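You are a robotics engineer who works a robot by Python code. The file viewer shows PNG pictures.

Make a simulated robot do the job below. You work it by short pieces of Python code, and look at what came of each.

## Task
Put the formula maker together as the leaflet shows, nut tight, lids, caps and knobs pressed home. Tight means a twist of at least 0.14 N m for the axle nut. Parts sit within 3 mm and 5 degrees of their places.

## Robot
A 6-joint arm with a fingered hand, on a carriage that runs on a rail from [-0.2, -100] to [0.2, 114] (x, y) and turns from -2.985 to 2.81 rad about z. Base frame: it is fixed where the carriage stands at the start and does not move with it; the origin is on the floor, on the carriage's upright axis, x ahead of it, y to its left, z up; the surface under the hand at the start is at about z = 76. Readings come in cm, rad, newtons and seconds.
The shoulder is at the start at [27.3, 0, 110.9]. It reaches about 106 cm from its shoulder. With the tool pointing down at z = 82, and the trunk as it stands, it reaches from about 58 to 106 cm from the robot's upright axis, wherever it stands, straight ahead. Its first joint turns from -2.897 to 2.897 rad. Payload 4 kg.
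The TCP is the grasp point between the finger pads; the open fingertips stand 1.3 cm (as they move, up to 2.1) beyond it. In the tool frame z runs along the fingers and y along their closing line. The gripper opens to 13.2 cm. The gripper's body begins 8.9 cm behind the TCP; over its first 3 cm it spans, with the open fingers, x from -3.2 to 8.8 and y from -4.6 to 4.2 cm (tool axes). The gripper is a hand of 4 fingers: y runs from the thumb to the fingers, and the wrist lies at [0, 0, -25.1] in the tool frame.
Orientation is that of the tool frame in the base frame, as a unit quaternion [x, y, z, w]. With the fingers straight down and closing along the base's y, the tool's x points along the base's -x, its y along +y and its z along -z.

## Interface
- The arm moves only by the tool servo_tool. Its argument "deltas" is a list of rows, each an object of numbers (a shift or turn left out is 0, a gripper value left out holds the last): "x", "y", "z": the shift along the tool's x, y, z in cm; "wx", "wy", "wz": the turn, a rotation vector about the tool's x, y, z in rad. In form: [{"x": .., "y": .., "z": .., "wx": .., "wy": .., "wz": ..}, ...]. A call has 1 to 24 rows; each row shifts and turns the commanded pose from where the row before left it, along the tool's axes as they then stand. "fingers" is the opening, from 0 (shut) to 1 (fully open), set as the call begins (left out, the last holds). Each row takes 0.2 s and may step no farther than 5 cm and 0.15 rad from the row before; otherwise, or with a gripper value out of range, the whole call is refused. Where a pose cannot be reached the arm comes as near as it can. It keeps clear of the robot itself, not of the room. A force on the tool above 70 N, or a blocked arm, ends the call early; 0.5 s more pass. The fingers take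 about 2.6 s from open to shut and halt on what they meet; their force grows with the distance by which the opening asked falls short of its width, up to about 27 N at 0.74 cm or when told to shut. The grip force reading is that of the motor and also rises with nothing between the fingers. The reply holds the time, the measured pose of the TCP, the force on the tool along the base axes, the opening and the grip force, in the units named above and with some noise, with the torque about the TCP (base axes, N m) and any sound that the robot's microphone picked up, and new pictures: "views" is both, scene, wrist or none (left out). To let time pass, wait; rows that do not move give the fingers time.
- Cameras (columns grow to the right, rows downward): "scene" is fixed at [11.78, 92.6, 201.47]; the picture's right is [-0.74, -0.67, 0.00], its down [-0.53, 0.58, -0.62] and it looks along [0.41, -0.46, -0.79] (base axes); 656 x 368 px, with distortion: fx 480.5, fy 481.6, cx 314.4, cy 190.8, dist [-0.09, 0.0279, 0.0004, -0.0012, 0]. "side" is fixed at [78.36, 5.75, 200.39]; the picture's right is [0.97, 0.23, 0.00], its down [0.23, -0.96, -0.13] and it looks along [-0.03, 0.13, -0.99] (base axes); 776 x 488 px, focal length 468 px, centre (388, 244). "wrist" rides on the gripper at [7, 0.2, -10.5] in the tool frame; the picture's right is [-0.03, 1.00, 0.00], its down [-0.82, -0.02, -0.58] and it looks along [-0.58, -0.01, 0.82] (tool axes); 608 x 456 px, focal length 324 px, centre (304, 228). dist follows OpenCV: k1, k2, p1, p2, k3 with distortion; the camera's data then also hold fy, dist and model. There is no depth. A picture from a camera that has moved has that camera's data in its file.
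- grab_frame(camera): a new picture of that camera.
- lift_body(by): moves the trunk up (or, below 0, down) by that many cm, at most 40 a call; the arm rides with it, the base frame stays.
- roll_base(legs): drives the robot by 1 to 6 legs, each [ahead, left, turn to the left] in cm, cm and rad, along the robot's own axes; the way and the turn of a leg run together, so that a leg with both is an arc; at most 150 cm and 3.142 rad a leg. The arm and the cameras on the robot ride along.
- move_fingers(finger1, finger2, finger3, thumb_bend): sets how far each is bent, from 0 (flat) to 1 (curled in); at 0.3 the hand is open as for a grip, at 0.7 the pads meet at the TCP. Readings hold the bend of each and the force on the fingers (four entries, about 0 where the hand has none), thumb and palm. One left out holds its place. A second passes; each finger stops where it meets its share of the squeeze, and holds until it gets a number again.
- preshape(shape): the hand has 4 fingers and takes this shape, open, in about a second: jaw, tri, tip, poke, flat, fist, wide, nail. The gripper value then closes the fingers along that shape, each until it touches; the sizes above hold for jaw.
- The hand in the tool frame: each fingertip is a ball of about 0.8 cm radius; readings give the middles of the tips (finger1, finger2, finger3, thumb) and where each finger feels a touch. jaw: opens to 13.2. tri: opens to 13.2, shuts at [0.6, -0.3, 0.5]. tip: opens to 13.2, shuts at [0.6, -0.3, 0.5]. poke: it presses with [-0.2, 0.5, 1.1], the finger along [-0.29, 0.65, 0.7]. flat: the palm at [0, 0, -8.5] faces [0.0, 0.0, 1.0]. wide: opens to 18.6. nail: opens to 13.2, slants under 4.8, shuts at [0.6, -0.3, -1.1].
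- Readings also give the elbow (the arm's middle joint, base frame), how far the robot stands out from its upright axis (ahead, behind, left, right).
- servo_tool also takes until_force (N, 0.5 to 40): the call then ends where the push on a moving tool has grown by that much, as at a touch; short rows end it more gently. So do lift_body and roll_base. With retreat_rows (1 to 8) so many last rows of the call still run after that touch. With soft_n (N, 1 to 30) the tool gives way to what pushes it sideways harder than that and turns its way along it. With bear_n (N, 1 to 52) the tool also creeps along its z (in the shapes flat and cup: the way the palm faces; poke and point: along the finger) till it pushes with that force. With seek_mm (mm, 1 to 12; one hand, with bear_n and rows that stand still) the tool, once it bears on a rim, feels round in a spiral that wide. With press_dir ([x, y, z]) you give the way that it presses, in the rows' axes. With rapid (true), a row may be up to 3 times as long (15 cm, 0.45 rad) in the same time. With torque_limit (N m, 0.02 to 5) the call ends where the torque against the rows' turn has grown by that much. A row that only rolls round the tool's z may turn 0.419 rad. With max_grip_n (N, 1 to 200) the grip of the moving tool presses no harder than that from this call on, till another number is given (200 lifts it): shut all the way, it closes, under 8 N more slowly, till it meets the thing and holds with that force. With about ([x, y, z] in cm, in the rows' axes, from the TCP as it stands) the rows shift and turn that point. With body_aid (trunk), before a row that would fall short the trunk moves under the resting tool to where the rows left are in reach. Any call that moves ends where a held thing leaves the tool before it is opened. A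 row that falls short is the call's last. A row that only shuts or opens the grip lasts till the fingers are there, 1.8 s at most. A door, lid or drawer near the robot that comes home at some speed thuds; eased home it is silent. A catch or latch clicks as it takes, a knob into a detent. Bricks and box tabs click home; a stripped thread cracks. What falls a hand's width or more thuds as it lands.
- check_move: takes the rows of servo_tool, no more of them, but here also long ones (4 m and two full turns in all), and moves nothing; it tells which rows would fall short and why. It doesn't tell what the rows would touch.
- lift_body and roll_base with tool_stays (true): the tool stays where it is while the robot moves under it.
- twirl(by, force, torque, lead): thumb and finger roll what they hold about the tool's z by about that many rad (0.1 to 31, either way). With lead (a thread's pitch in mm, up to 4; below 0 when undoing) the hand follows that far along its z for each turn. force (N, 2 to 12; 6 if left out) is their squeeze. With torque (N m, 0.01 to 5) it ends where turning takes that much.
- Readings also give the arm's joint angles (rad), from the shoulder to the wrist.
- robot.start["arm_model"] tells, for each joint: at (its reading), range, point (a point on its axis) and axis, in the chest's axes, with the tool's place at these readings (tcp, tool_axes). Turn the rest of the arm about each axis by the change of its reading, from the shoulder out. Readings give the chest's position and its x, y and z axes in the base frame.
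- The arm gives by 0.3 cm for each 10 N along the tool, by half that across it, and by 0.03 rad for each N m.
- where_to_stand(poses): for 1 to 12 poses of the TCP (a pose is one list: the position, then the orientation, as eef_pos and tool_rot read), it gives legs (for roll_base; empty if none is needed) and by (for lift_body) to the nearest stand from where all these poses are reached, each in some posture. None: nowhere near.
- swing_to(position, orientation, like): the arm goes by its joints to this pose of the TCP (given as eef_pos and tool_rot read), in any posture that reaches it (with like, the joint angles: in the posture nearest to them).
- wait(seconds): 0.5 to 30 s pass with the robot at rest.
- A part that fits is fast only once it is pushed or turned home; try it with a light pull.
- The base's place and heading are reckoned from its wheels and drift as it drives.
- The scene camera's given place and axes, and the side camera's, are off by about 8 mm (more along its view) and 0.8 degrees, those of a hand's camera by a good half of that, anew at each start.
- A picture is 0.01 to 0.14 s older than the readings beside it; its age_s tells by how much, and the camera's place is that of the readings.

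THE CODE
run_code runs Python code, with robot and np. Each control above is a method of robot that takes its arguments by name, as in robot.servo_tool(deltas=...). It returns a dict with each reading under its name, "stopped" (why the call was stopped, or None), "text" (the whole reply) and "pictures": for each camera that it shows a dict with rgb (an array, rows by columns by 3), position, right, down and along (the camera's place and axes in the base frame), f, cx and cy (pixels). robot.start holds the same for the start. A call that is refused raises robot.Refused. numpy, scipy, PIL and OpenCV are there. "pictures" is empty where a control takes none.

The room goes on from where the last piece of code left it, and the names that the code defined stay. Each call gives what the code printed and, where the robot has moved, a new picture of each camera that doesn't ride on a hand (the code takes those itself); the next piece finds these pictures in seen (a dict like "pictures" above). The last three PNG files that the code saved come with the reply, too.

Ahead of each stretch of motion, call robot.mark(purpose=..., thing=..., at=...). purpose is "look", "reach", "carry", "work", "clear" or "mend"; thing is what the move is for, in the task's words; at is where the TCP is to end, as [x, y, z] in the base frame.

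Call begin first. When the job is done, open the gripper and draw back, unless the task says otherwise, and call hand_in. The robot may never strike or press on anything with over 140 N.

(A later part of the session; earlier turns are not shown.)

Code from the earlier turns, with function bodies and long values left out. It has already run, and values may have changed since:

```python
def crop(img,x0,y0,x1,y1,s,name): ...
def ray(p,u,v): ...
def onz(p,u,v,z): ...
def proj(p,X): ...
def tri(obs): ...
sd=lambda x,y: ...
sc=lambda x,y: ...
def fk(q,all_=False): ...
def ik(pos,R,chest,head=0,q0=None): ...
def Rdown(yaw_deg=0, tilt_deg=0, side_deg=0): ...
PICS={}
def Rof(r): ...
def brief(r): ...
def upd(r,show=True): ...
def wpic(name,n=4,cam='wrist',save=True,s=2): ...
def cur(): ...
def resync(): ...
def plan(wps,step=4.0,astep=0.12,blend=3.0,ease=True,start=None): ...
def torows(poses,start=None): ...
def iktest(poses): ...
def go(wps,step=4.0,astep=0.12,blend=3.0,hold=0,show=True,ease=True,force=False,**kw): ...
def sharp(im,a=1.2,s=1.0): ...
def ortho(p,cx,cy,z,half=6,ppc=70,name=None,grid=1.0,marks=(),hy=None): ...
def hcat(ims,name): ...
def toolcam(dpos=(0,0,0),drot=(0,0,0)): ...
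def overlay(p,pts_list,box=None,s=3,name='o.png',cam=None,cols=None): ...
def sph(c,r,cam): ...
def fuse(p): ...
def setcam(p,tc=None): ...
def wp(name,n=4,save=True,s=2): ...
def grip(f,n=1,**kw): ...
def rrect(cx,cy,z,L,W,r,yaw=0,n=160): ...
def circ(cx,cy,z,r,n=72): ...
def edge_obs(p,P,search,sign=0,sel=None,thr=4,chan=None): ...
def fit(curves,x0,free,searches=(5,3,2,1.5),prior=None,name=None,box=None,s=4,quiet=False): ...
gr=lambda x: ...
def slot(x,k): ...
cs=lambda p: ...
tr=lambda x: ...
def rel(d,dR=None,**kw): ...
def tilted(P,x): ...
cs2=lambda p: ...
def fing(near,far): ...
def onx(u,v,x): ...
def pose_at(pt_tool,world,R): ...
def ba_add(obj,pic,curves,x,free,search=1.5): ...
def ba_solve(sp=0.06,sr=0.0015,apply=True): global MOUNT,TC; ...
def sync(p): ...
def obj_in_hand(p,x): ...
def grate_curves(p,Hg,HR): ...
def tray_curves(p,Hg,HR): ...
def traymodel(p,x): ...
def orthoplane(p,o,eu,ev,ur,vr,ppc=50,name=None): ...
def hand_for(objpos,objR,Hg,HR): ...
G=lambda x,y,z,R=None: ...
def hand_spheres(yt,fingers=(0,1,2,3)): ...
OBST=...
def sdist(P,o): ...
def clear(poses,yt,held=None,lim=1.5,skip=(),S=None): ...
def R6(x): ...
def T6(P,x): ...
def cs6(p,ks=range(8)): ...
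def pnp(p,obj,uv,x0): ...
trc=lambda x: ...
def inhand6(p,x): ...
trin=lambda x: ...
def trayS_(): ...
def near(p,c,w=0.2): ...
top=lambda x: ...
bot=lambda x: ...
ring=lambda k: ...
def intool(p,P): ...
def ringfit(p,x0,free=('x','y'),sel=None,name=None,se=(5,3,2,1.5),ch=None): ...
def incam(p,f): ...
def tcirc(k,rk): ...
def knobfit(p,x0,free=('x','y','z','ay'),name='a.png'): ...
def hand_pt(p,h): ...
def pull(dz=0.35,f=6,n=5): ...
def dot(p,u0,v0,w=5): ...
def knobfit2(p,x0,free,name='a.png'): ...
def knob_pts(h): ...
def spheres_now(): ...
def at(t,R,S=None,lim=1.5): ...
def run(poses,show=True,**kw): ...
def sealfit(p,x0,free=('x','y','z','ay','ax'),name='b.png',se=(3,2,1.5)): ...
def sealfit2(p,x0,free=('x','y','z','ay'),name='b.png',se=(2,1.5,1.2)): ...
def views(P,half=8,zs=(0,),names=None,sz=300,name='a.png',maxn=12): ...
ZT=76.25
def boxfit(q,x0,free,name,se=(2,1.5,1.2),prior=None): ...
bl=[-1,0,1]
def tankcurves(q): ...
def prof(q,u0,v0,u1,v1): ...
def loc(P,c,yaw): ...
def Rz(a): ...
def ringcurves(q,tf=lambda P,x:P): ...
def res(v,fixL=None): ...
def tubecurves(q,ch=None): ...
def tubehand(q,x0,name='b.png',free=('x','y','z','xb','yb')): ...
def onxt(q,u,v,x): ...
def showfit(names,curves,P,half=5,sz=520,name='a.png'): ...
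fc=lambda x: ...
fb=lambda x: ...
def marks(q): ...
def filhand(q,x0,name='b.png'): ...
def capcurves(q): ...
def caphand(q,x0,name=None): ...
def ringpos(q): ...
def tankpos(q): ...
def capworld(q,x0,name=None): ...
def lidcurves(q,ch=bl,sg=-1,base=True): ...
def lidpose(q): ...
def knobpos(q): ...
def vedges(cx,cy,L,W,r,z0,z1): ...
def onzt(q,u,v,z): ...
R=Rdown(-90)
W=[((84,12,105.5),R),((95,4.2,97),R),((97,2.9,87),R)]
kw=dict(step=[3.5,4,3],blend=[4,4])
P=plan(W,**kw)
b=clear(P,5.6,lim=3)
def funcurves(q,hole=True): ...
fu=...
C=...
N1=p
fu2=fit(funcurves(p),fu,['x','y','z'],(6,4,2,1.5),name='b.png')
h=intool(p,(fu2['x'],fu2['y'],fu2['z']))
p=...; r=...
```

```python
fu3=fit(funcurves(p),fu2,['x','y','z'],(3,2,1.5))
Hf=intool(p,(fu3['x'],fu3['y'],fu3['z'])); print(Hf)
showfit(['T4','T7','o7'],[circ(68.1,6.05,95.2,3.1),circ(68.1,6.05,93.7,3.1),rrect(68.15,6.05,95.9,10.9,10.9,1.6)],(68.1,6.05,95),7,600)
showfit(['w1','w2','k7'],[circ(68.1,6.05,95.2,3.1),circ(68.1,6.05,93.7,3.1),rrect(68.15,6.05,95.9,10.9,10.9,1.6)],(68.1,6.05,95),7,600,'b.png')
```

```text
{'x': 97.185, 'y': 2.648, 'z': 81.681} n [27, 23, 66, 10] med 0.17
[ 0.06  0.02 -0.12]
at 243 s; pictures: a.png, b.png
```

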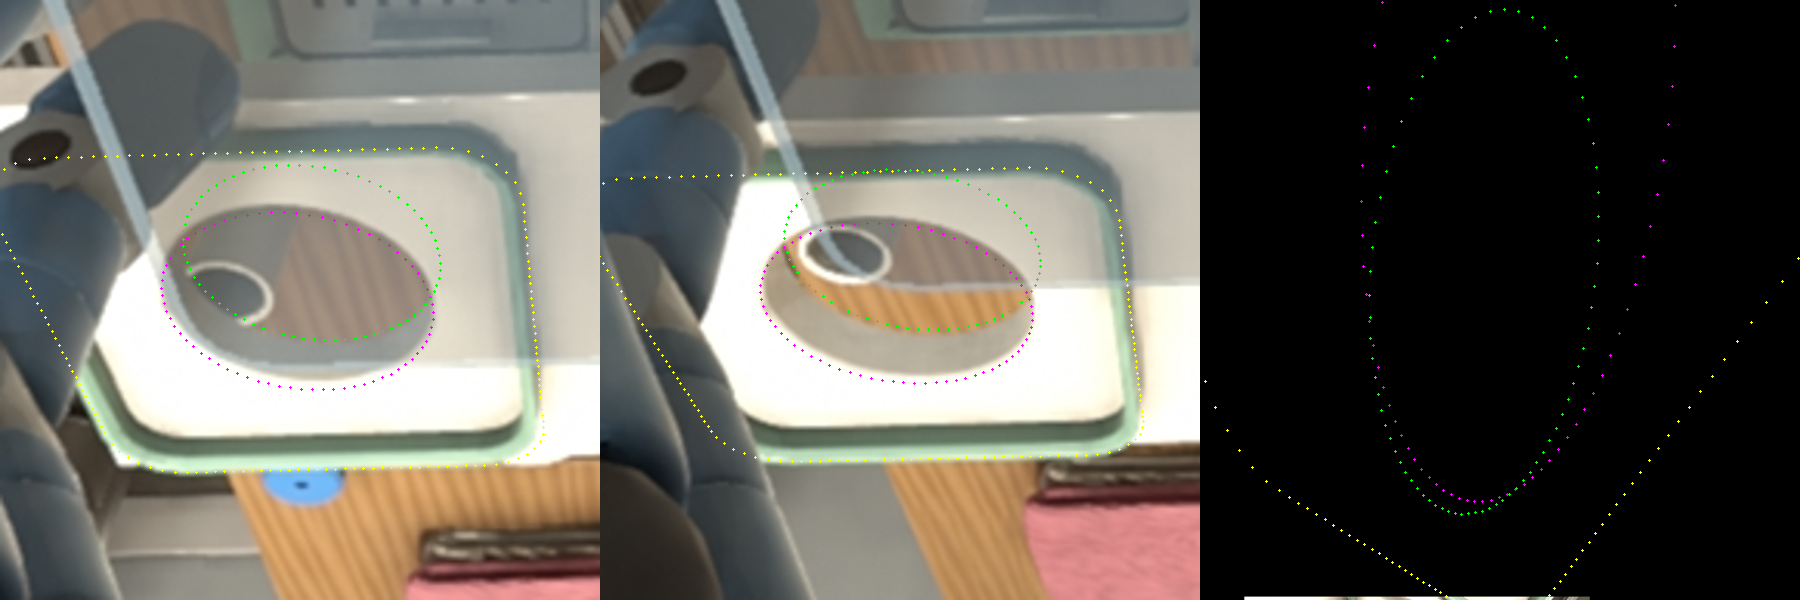

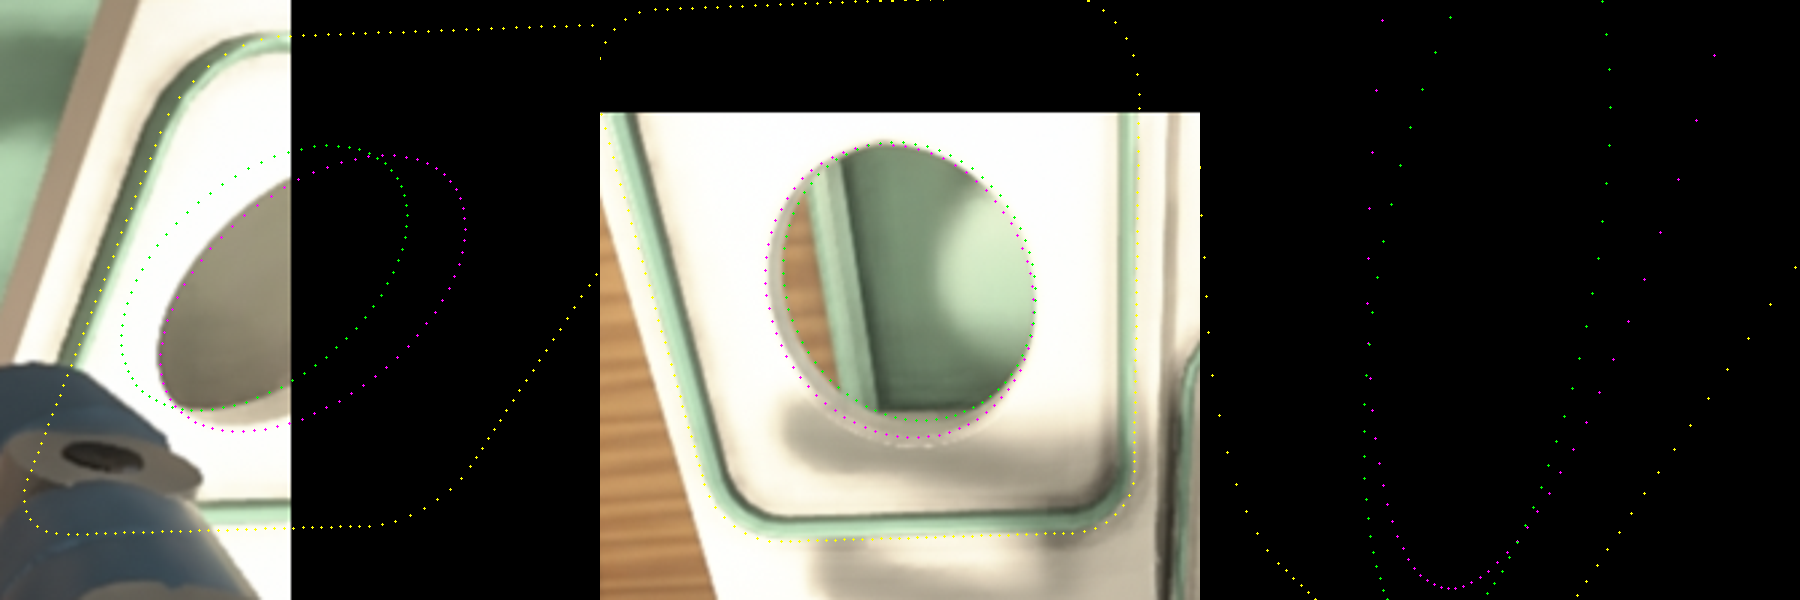

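```python
OBST.pop('bowl',None)
sync(p); t0,R0=cur()
held=np.array([[3.2*np.cos(a),3.2*np.sin(a),z,0.5] for a in np.arange(8)*np.pi/4 for z in(0.8,)]+[[0,0,2.0,3.05],[0,0,4.5,0.8]])
W=[(t0+[0,0,7],None),((93,3.5,102),R),((82,5,104),R),((68.15,6.05,103.6),R),((68.15,6.05,100.3),R)]
kw=dict(step=[3,4,4,3.5,2.0],blend=[3,5,4,1.8])
P=plan(W,**kw); b=clear(P[:-2],3.8,held=held,lim=3); print(iktest(P)[0])
assert all(v[0]>1.2 for k,v in b.items() if k!='table')
robot.mark(purpose='carry',thing='funnel',at=[68.15,6.05,96.4])
r=go(W,**kw)
print(r['fingertips'],r['touch'])
p=wp('N4')
```

```text
clearance 13 rows {'table': (0.73, 0, [0.0, 0.0, 4.5]), 'seat': (1.97, 12, [0.0, 0.0, 4.5]), 'head': (2.67, 12, [0.0, 0.0, 4.5])}
3.315031528227871e-10
t=246.3 pos=[68.29, 6.48, 100.53] z_ax=[-0.006, 0.0, -1.0] yaw=-90.0 F=[-0.6, 0.5, -0.3] T=[0.0, 0.01, 0.0] gap=5.8 grip=7.1 ff=[6.0, 6.1, 6.1, 0.0, 5.7, 0.0]
   | touch: [[1.46, 3.34, 0.44], [-1.61, 3.16, 0.53], [-1.52, -3.34, 0.53], [1.56, -3.24, 0.54]] | joints allow a turn about the tool's z of: [3.316, -2.618]
[[1.77, 3.78, 0.52], [-1.73, 3.67, 0.58], [-1.8, -3.67, 0.52], [1.87, -3.75, 0.51]] [[1.46, 3.34, 0.44], [-1.61, 3.16, 0.53], [-1.52, -3.34, 0.53], [1.56, -3.24, 0.54]]
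at 246 s; pictures: scene, side, N4.png
```

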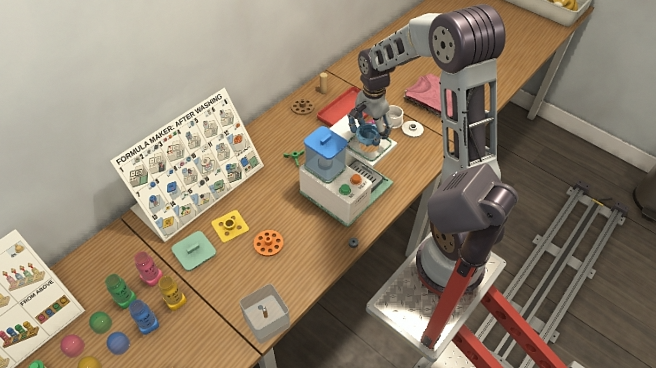

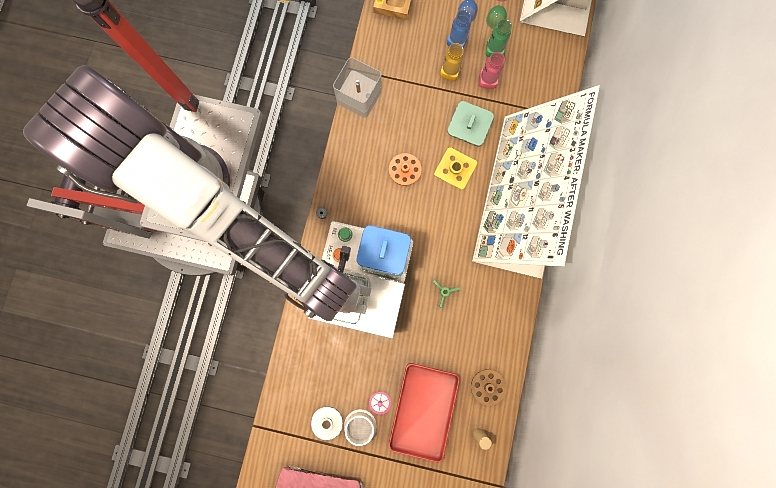

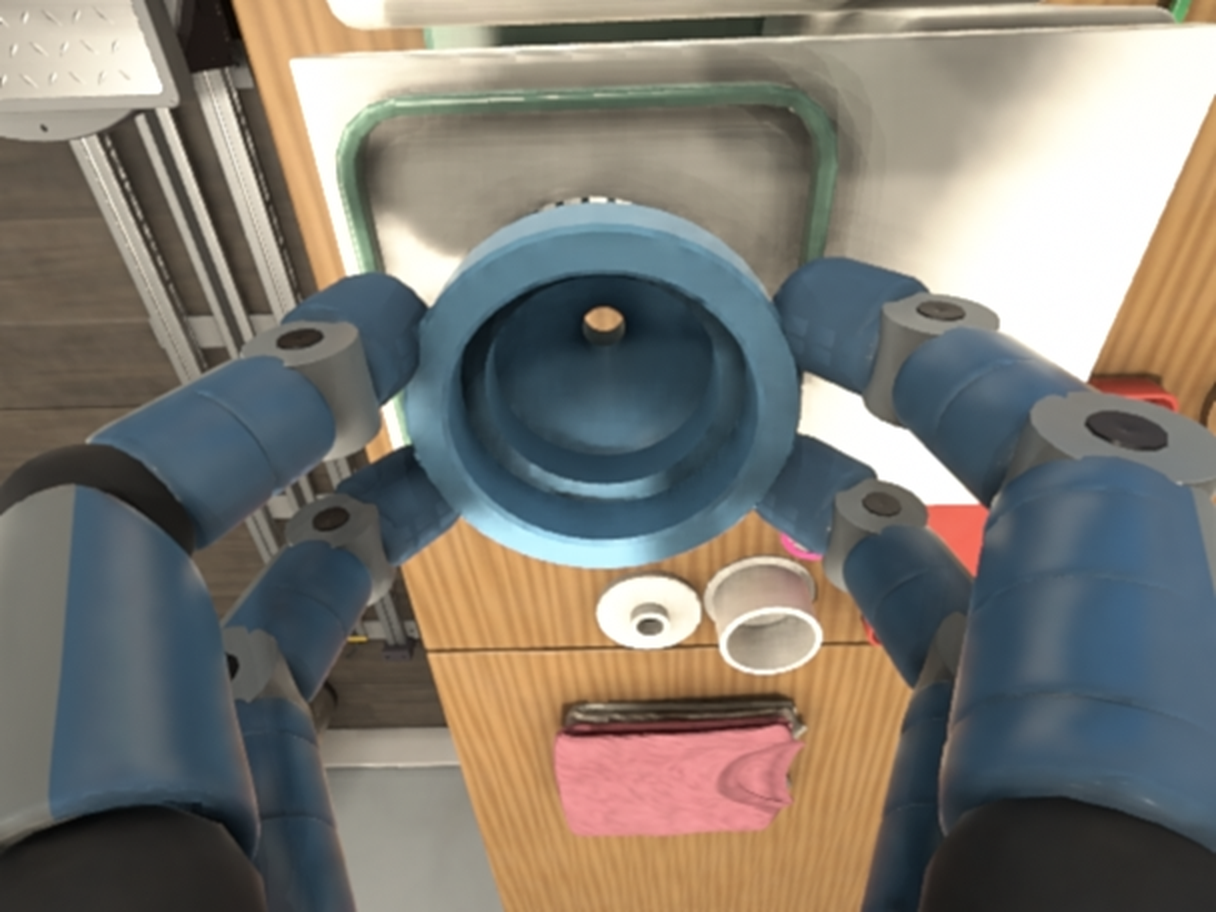

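```python
grn=[-1,2,-1]
def seatfit(q,x0,free=('x','y','yaw','L'),name=None,sel=None):
    s=sel or near(q,1,0.05)
    return fit([dict(p=q,f=lambda x:rrect(x['x'],x['y'],x['z'],x['L'],x['L'],x['r'],x['yaw']),chan=grn,sign=-1,sel=s,thr=3),
                dict(p=q,f=lambda x:rrect(x['x'],x['y'],x['zi'],x['Li'],x['Li'],x['r']-(x['L']-x['Li'])/2,x['yaw']),chan=grn,sign=1,sel=s,thr=3)],x0,list(free),(4,3,2,1.5),name=name)
sf=seatfit(p,dict(x=68.15,y=6.05,z=95.9,zi=95.3,L=10.9,Li=10.2,r=1.6,yaw=0),('x','y','yaw','L','Li','r'),'b.png')
prof(p,297,94,297,106)
print(onz(p,297.5,98.8,95.1),onz(p,297.5,98.8,95.2), hand_pt(p,Hf), hand_pt(p,Hf+[0,0,2.8]))
```

```text
{'x': 68.088, 'y': 6.093, 'yaw': -0.074, 'L': 11.018, 'Li': 10.119, 'r': 1.812} n [49, 51] med 0.18
94:132/111 95:129/109 96:124/103 97:131/110 98:186/164 99:245/226 100:242/233 101:189/198 102:161/187 103:158/192 104:156/193 105:156/194 106:154/193
[68.15  9.3  95.1 ] [68.15  9.33 95.2 ] [ 68.29   6.56 100.6 ] [68.28  6.56 97.8 ]
at 246 s; pictures: b.png
```

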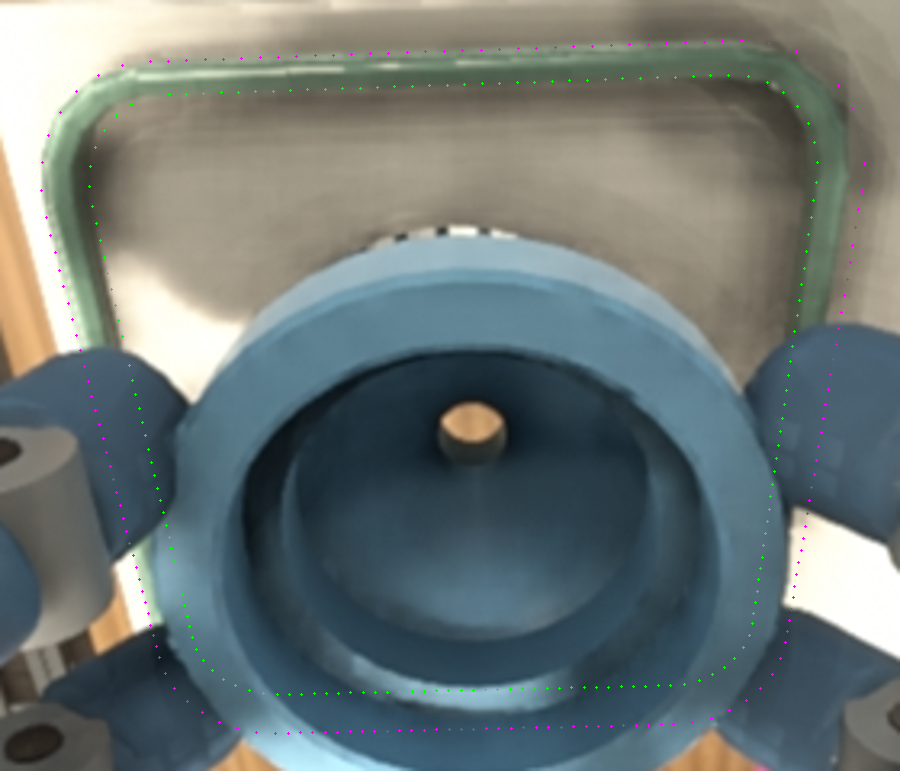

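```python
def profg(q,u0,v0,u1,v1):
    n=max(abs(u1-u0),abs(v1-v0))+1
    us=np.linspace(u0,u1,n).round().astype(int); vs=np.linspace(v0,v1,n).round().astype(int)
    print(' '.join(f"{(u if u0!=u1 else v)}:{q['rgb'][v,u,0]}/{q['rgb'][v,u,1]}" for u,v in zip(us,vs)))
profg(p,167,110,190,110); profg(p,400,110,421,110); profg(p,297,40,297,58)
```

```text
167:255/255 168:255/255 169:255/254 170:254/255 171:255/255 172:254/255 173:217/226 174:192/206 175:188/206 176:152/174 177:118/142 178:111/135 179:111/134 180:110/132 181:102/121 182:88/102 183:82/91 184:86/90 185:85/85 186:98/95 187:140/134 188:177/167 189:191/180 190:196/184
400:96/91 401:92/88 402:83/83 403:81/85 404:80/88 405:83/95 406:96/113 407:102/120 408:100/119 409:100/119 410:100/120 411:100/120 412:102/122 413:100/117 414:102/110 415:115/114 416:123/116 417:126/117 418:128/120 419:135/126 420:138/129 421:142/132
40:130/123 41:126/120 42:123/122 43:125/130 44:126/138 45:116/132 46:132/147 47:164/178 48:135/151 49:101/120 50:82/101 51:76/94 52:77/92 53:81/92 54:94/99 55:105/104 56:102/97 57:100/93 58:100/93
at 246 s; pictures: none, as the robot has not moved
```

```python
a=onz(p,173.3,110.5,95.9); b=onz(p,414.7,110.5,95.9); c=onz(p,297.5,43.0,95.1); print(a,b,c,(a[0]+b[0])/2,b[0]-a[0],c[1]-(b[0]-a[0])/2)
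cx=(a[0]+b[0])/2; cy=0.5*(c[1]-(b[0]-a[0])/2+6.22)
fb_=hand_pt(p,Hf+[0,0,2.8]); d=np.array([cx-fb_[0],cy-fb_[1],0]); print(cx,cy,d)
sync(p); t0,R0=cur()
r=go([(t0+d+[0,0,-1.0],None),(t0+d+[0,0,-2.2],None)],step=0.9,blend=0.3,ease=False)
p=wp('N5',save=False)
overlay(p,[rrect(cx,cy,95.9,b[0]-a[0],b[0]-a[0],1.7),rrect(cx,cy,95.1,b[0]-a[0],b[0]-a[0],1.7)],(130,20,480,300),4,'a.png')
print(hand_pt(p,Hf+[0,0,2.8]))
```

```text
[62.59  9.17 95.9 ] [73.39  8.83 95.9 ] [68.25 11.55 95.1 ] 67.99190980058013 10.804940604837014 6.149726873792723
67.99190980058013 6.184863436896361 [-0.28 -0.38  0.  ]
t=247.3 pos=[68.09, 5.89, 98.33] z_ax=[-0.004, 0.001, -1.0] yaw=-90.0 F=[-0.5, -0.2, -0.1] T=[0.0, 0.02, -0.03] gap=5.8 grip=7.0 ff=[6.0, 6.1, 6.1, 0.1, 5.7, 0.0]
   | touch: [[1.47, 3.26, 0.58], [-1.59, 3.2, 0.44], [-1.52, -3.43, 0.51], [1.64, -3.18, 0.4]] | joints allow a turn about the tool's z of: [3.316, -2.618]
[68.04  5.92 95.59]
at 247 s; pictures: scene, side, a.png
```

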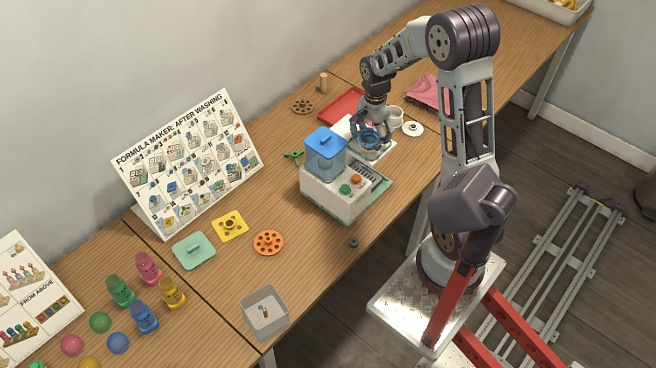

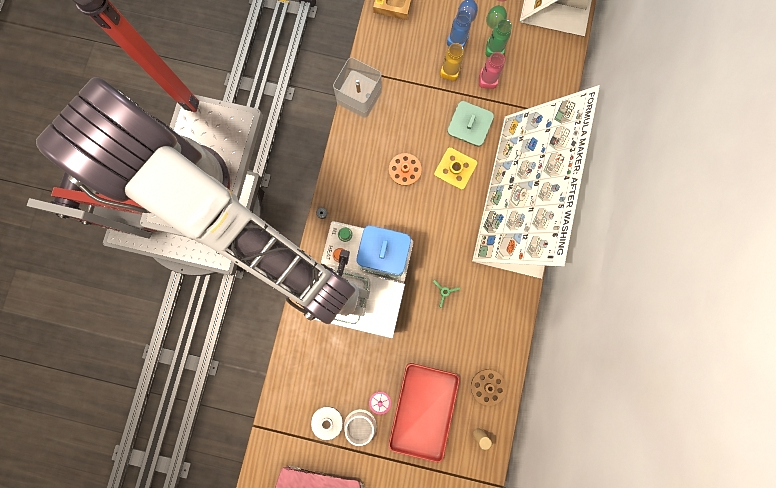

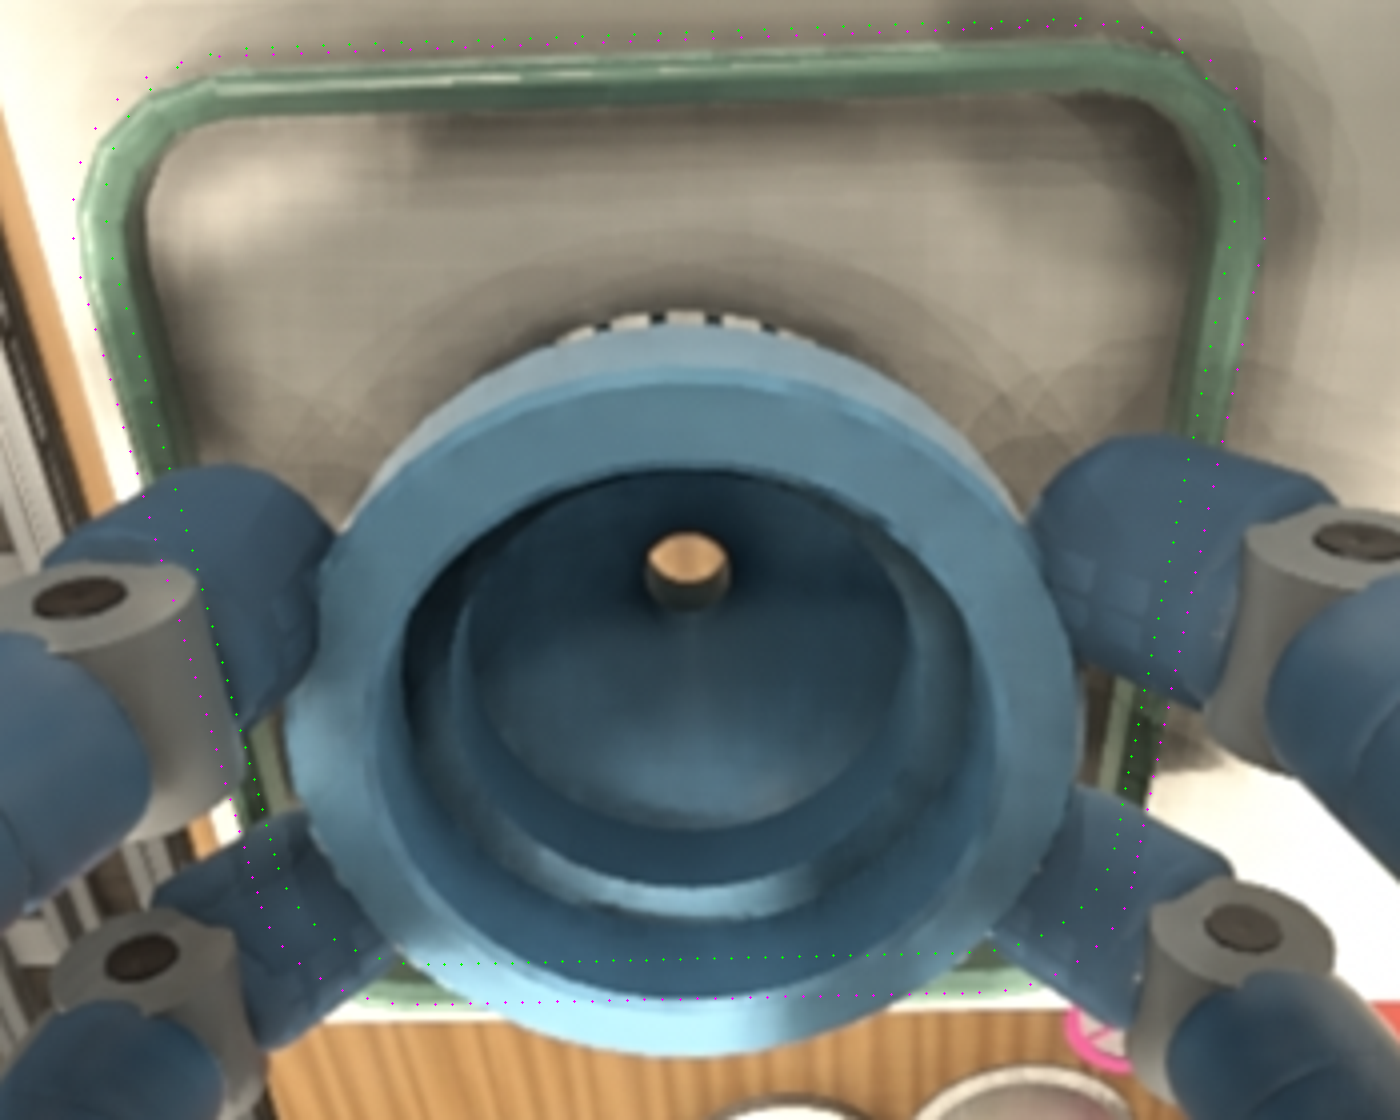

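```python
r=robot.servo_tool(deltas=[dict(x=0.08,z=0.3)]+[dict(z=0.35)]*3+[dict(z=0.2)]*6,until_force=3.5); upd(r); resync()
p=wp('N6',save=False)
fu4=fit(funcurves(p,False),dict(fu3,x=68.03,y=6.0,z=float(p['T'][2]+0.12)),['x','y','z'],(3,2,1.5))
print(intool(p,(fu4['x'],fu4['y'],fu4['z'])))
overlay(p,[rrect(68.02,6.0,95.9,10.8,10.8,1.7),rrect(68.02,6.0,95.1,10.8,10.8,1.7)],(110,20,500,310),3.5,'a.png')
```

```text
t=249.4 pos=[68.01, 6.15, 96.43] z_ax=[-0.003, 0.0, -1.0] yaw=-90.0 F=[-1.0, 0.4, 1.1] T=[0.0, -0.02, 0.0] gap=5.8 grip=6.6 ff=[6.3, 7.2, 6.2, 0.0, 6.2, 0.0] STOP:stopped in row 8: the force on the tool changed by as much as was asked; the commanded pose now lies on the row's line, as far along as the tool got
   | touch: [[1.5, 3.38, 0.47], [-1.59, 3.19, 0.57], [-1.58, -3.32, 0.48], [1.6, -3.19, 0.48]] | joints allow a turn about the tool's z of: [3.316, -2.618] | stopped in row 8: the force on the tool changed by as much as was asked; the commanded pose now lies on the row's line, as far along as the tool got
{'x': 67.997, 'y': 6.098, 'z': 96.58} n [29, 20, 65] med 0.25
[ 0.05 -0.   -0.12]
at 249 s; pictures: scene, side, a.png
```

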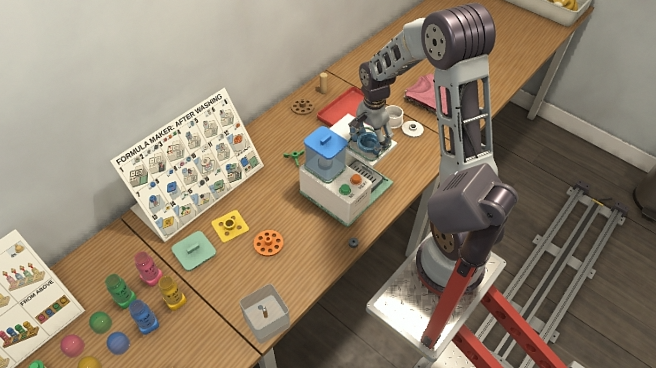

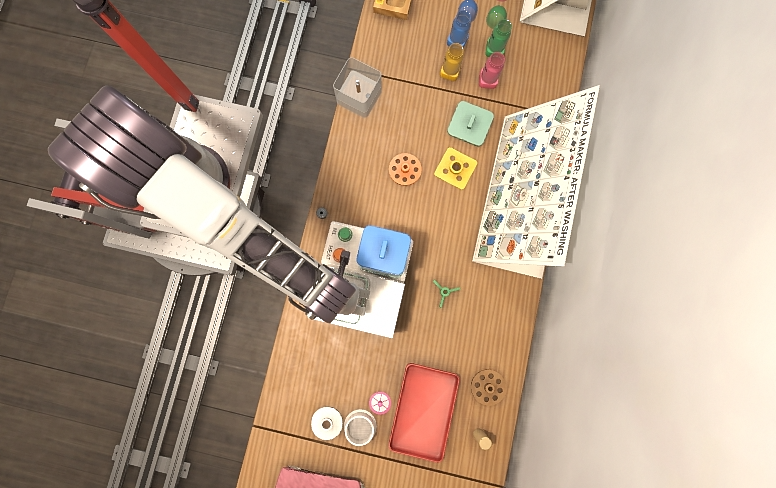

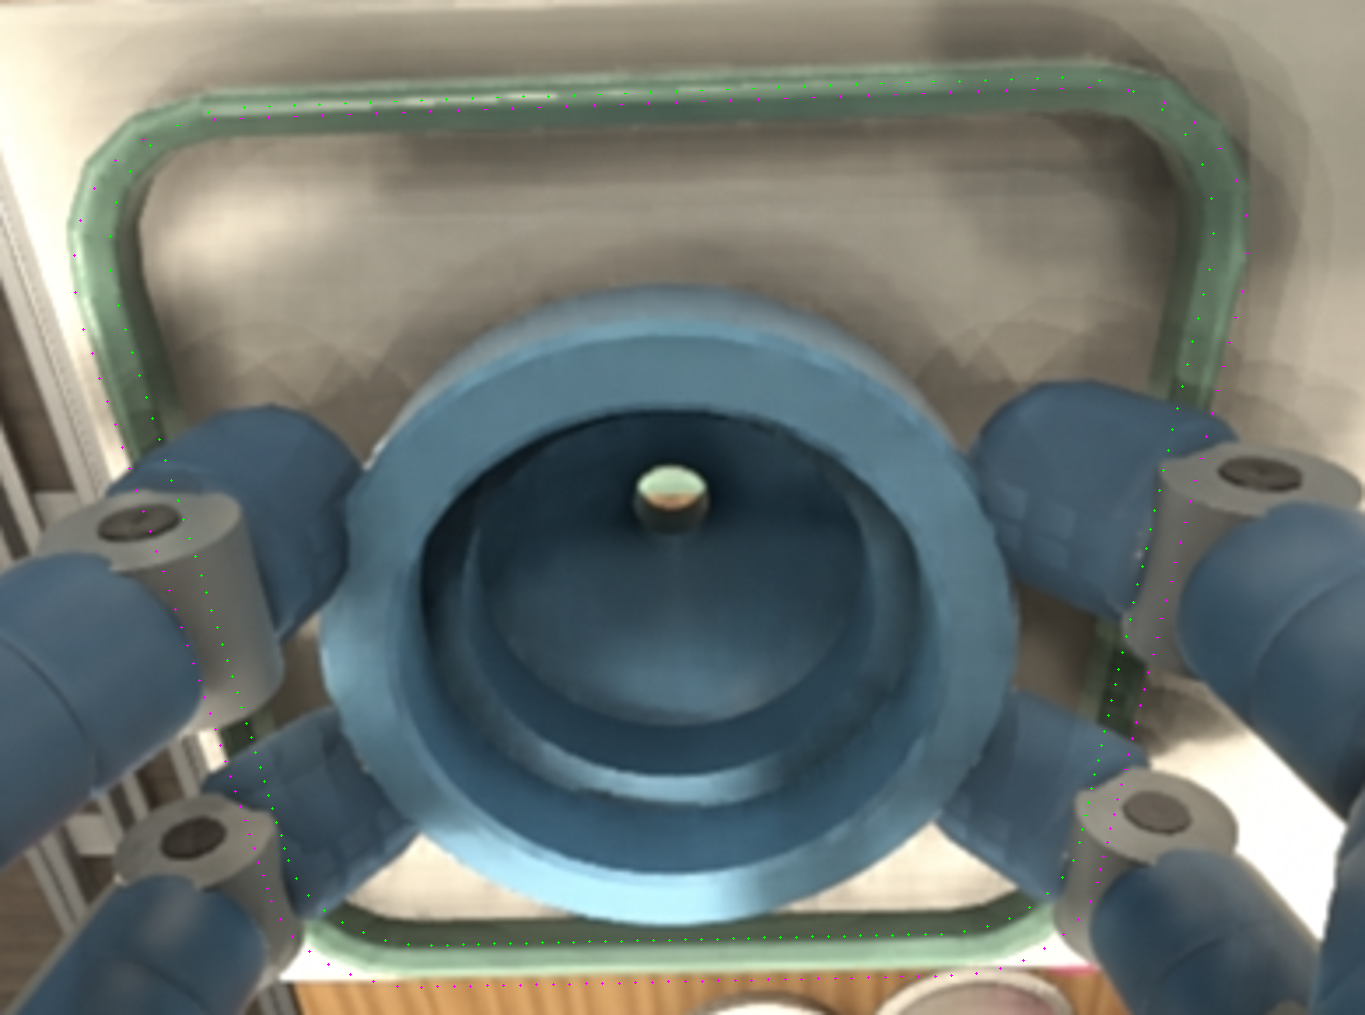

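```python
robot.mark(purpose='clear',thing='funnel',at=[68.0,6.1,100])
r=robot.servo_tool(deltas=[dict(z=-0.08),dict(z=-0.05),dict(z=-0.4),dict(z=-1.4),dict(z=-1.8)],fingers=0.53); upd(r); resync()
p=wp('N7',save=False)
fu5=fit(funcurves(p,False)[2:],dict(fu4),['x','y','z'],(3,2,1.5),name='b.png')
U1=PICS['U1']
print(tri([(U1,409,351),(N1,161,347)]))
pk=[1,-2,1]
pw=fit([dict(p=q,f=lambda x:circ(x['x'],x['y'],ZT+x['h'],x['r']),chan=pk,sign=-1,sel=near(q,-1,-0.3),thr=5) for q in(U1,N1)],dict(x=82.3,y=-17.6,h=0.25,r=2.7),['x','y','r'],(4,3,2,1.5))
showfit(['U1','N1'],[circ(pw['x'],pw['y'],ZT+0.25,pw['r']),circ(pw['x'],pw['y'],78.7,0.5,24)],(82.3,-17.6,77),4,700)
```

```text
t=251.7 pos=[68.16, 5.96, 100.25] z_ax=[-0.003, 0.0, -1.0] yaw=-90.0 F=[-0.1, 0.2, -0.1] T=[-0.01, 0.02, 0.01] gap=6.99 grip=0.0 ff=[0.0, 0.1, 0.0, 0.0, 0.0, 0.0]
   | joints allow a turn about the tool's z of: [3.316, -2.443]
{'x': 68.002, 'y': 6.091, 'z': 96.499} n [64] med 0.07
(array([ 82.62, -18.01,  78.33]), [0.06, 0.06])
{'x': 82.623, 'y': -18.081, 'r': 2.805} n [38, 27] med 0.17
at 252 s; pictures: scene, side, b.png, a.png
```

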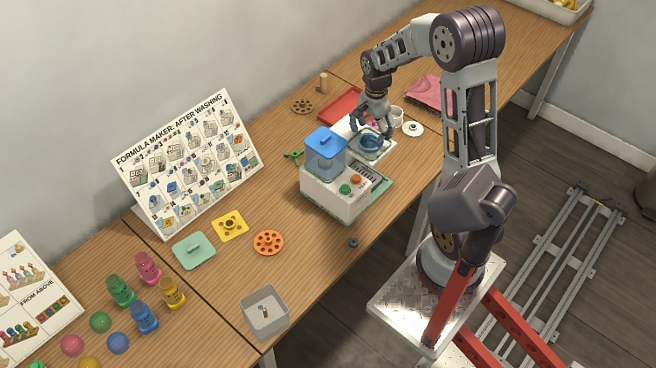

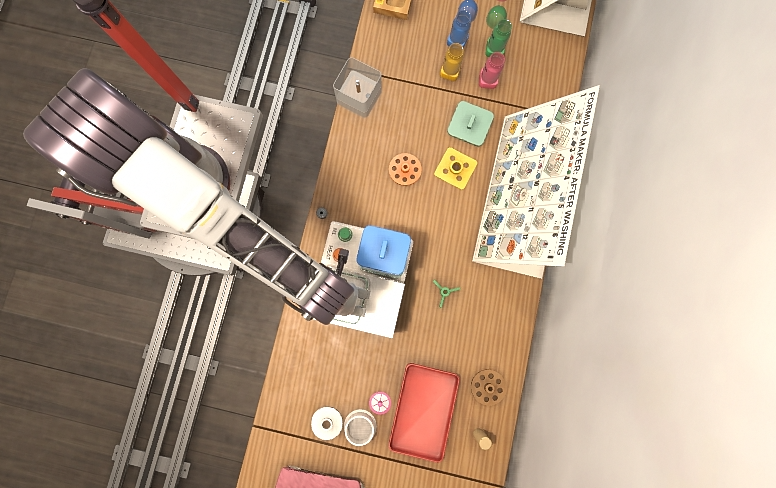

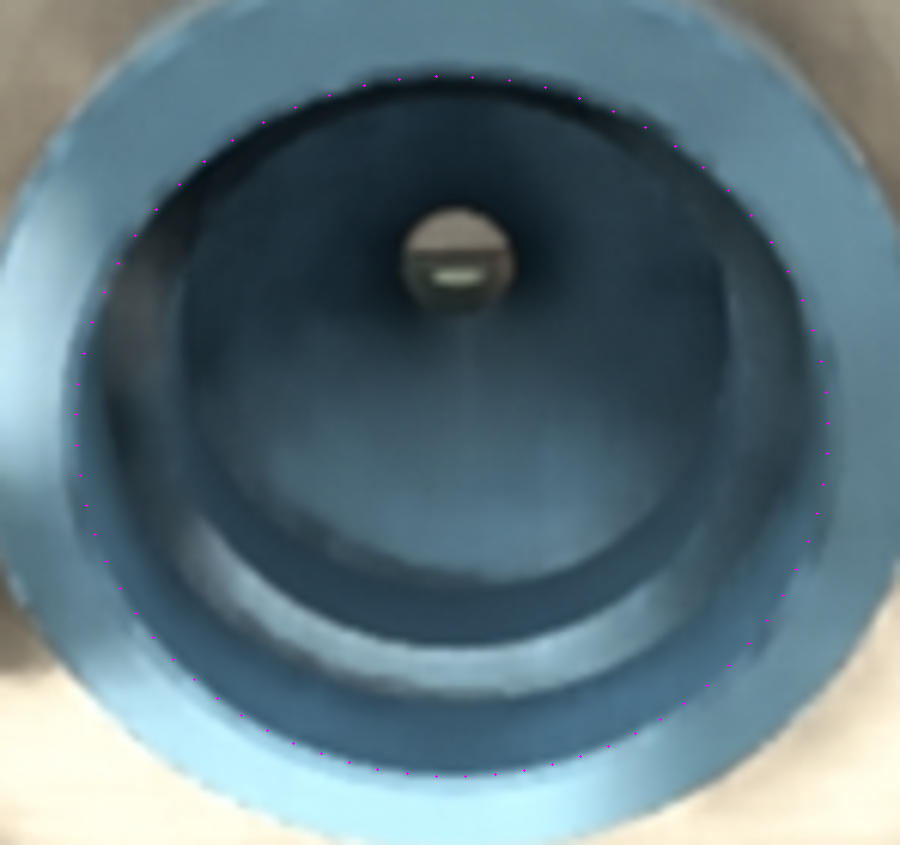

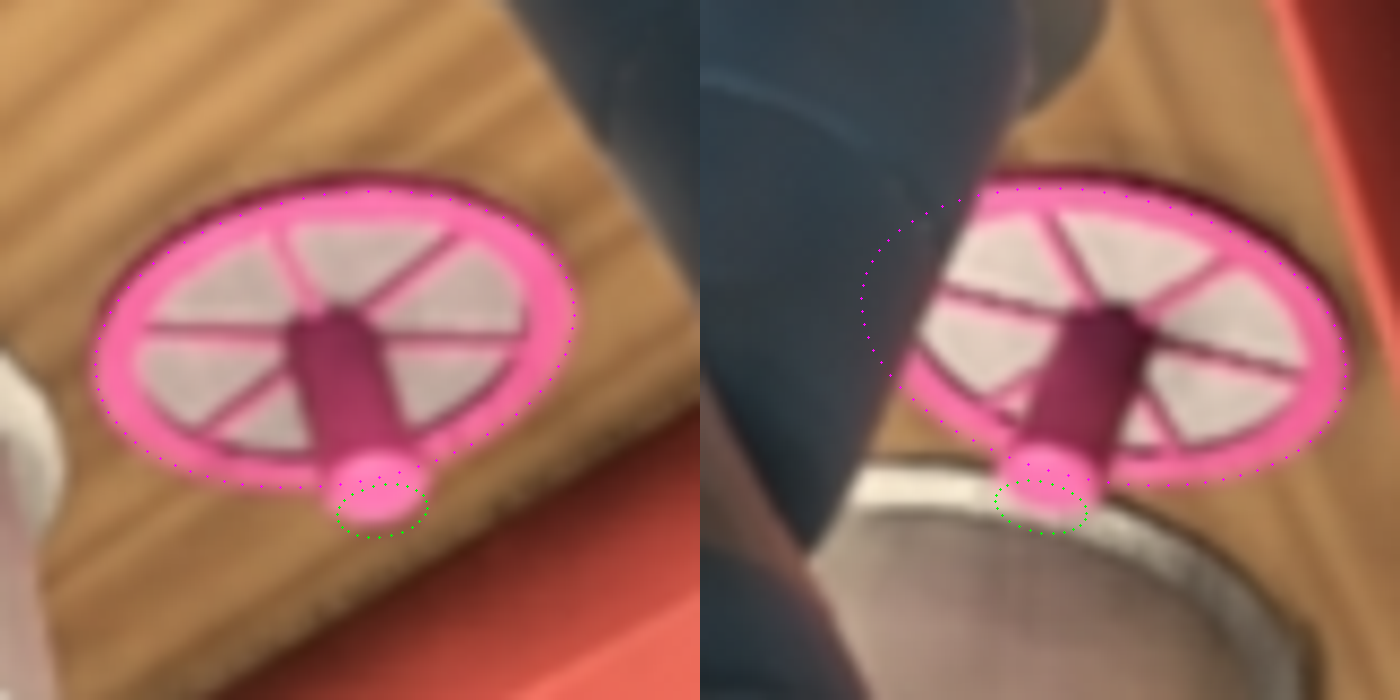

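```python
N4=PICS['N4']
cu=fit([dict(p=q,f=lambda x:circ(x['x'],x['y'],x['z'],x['r']),sign=-1,sel=near(q,-1,0.2),thr=5) for q in(U1,N4,PICS['F4'])],dict(x=79.0,y=-24.6,z=81.5,r=3.1),['x','y','z','r'],(6,4,3,2),name='b.png')
OBST['cup']=('c',(cu['x'],cu['y']),cu['r']+0.1,cu['z']); OBST['cupfoot']=('c',(cu['x'],cu['y']),3.8,76.8)
OBST['funnel']=('c',(68.02,6.07),3.67,96.55)
lg=fit([dict(p=p,f=lambda x:circ(fu5['x'],fu5['y'],x['z'],2.86),sign=-1,sel=near(p,-1,0.6),thr=2)],dict(z=95.15),['z'],(4,3,2))
FP=np.array([-1.82,0,0.5])
R=Rdown(-90,-10); print(R[:,0],R[:,2])
tg,_=pose_at(FP,(82.62,-18.05,77.95),R); print(tg); at(tg,R,S=hand_spheres(2.0),lim=2.5)
tg2,_=pose_at(FP,(68.0,6.09,lg['z']+1.7),R); print(tg2); at(tg2,R,S=hand_spheres([0.6,1.1,1.1,0.6],fingers=(0,3)),lim=2.5)
```

```text
{'x': 78.92, 'y': -24.831, 'z': 80.751, 'r': 3.619} n [31, 31, 31] med 0.14
{'z': 95.238} n [16] med 0.18
[-0.    0.98  0.17] [-0.    0.17 -0.98]
[ 82.62 -16.34  78.76]
{'table': (0.88, [-1.8, 2.0, 0.5]), 'cup': (1.57, [-1.8, -4.1, -2.3]), 'pink': (-1.65, [-1.8, -2.0, 0.5]), 'redtray': (-0.26, [-1.8, 2.6, -0.1])}
[68.    7.8  97.75]
{'head': (1.57, [1.8, 0.6, 0.5]), 'seat': (0.87, [1.8, 0.6, 0.5]), 'funnel': (0.22, [1.8, 0.6, 0.5])}
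at 252 s; pictures: b.png
```

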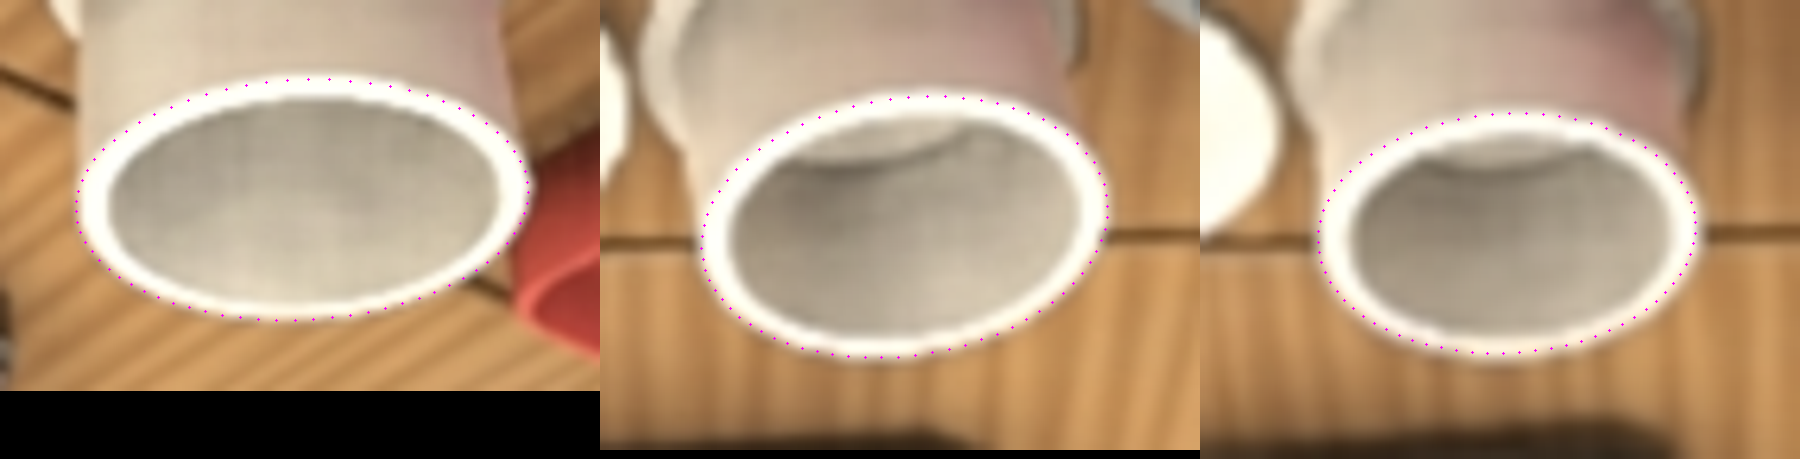

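```python
print([np.round(onz(N1,u/2,v/2,78.0),2) for u,v in[(368,555),(440,785),(400,505)]])
sync(p)
th_,_=pose_at(FP,(82.62,-18.05,82.3),R)
W=[((72,-3,100.5),Rdown(-90,-2)),((81,-14.5,93),R),(th_,R)]
kw=dict(step=[3.5,4,3],blend=[4,4])
P=plan(W,**kw); b=clear(P,3.5,lim=3); print(iktest(P)[0])
assert all(v[0]>1.2 for k,v in b.items() if k!='table')
robot.mark(purpose='reach',thing='pink wheel',at=[float(v) for v in tg])
r=go(W,fingers=0.15,**kw)
p=wp('P1')
```

```text
[array([86.96, -9.12, 78.  ]), array([ 86.65, -27.13,  78.  ]), array([88.84, -6.53, 78.  ])]
clearance 12 rows {'seat': (2.97, 0, [-1.8, 3.5, 0.5]), 'funnel': (2.34, 0, [1.8, 3.5, 0.5]), 'cup': (2.65, 11, [-1.8, -3.5, 0.5]), 'pink': (2.74, 11, [-1.8, -3.5, 0.5])}
1.2979114469504162e-10
t=254.5 pos=[82.75, -16.36, 83.34] z_ax=[-0.002, 0.168, -0.986] yaw=-89.9 F=[0.2, -0.2, -0.3] T=[-0.01, -0.01, 0.0] gap=1.97 grip=0.0 ff=[0.0, 0.0, 0.0, 0.1, 0.0, 0.0]
   | joints allow a turn about the tool's z of: [3.665, -2.094]
at 254 s; pictures: scene, side, P1.png
```

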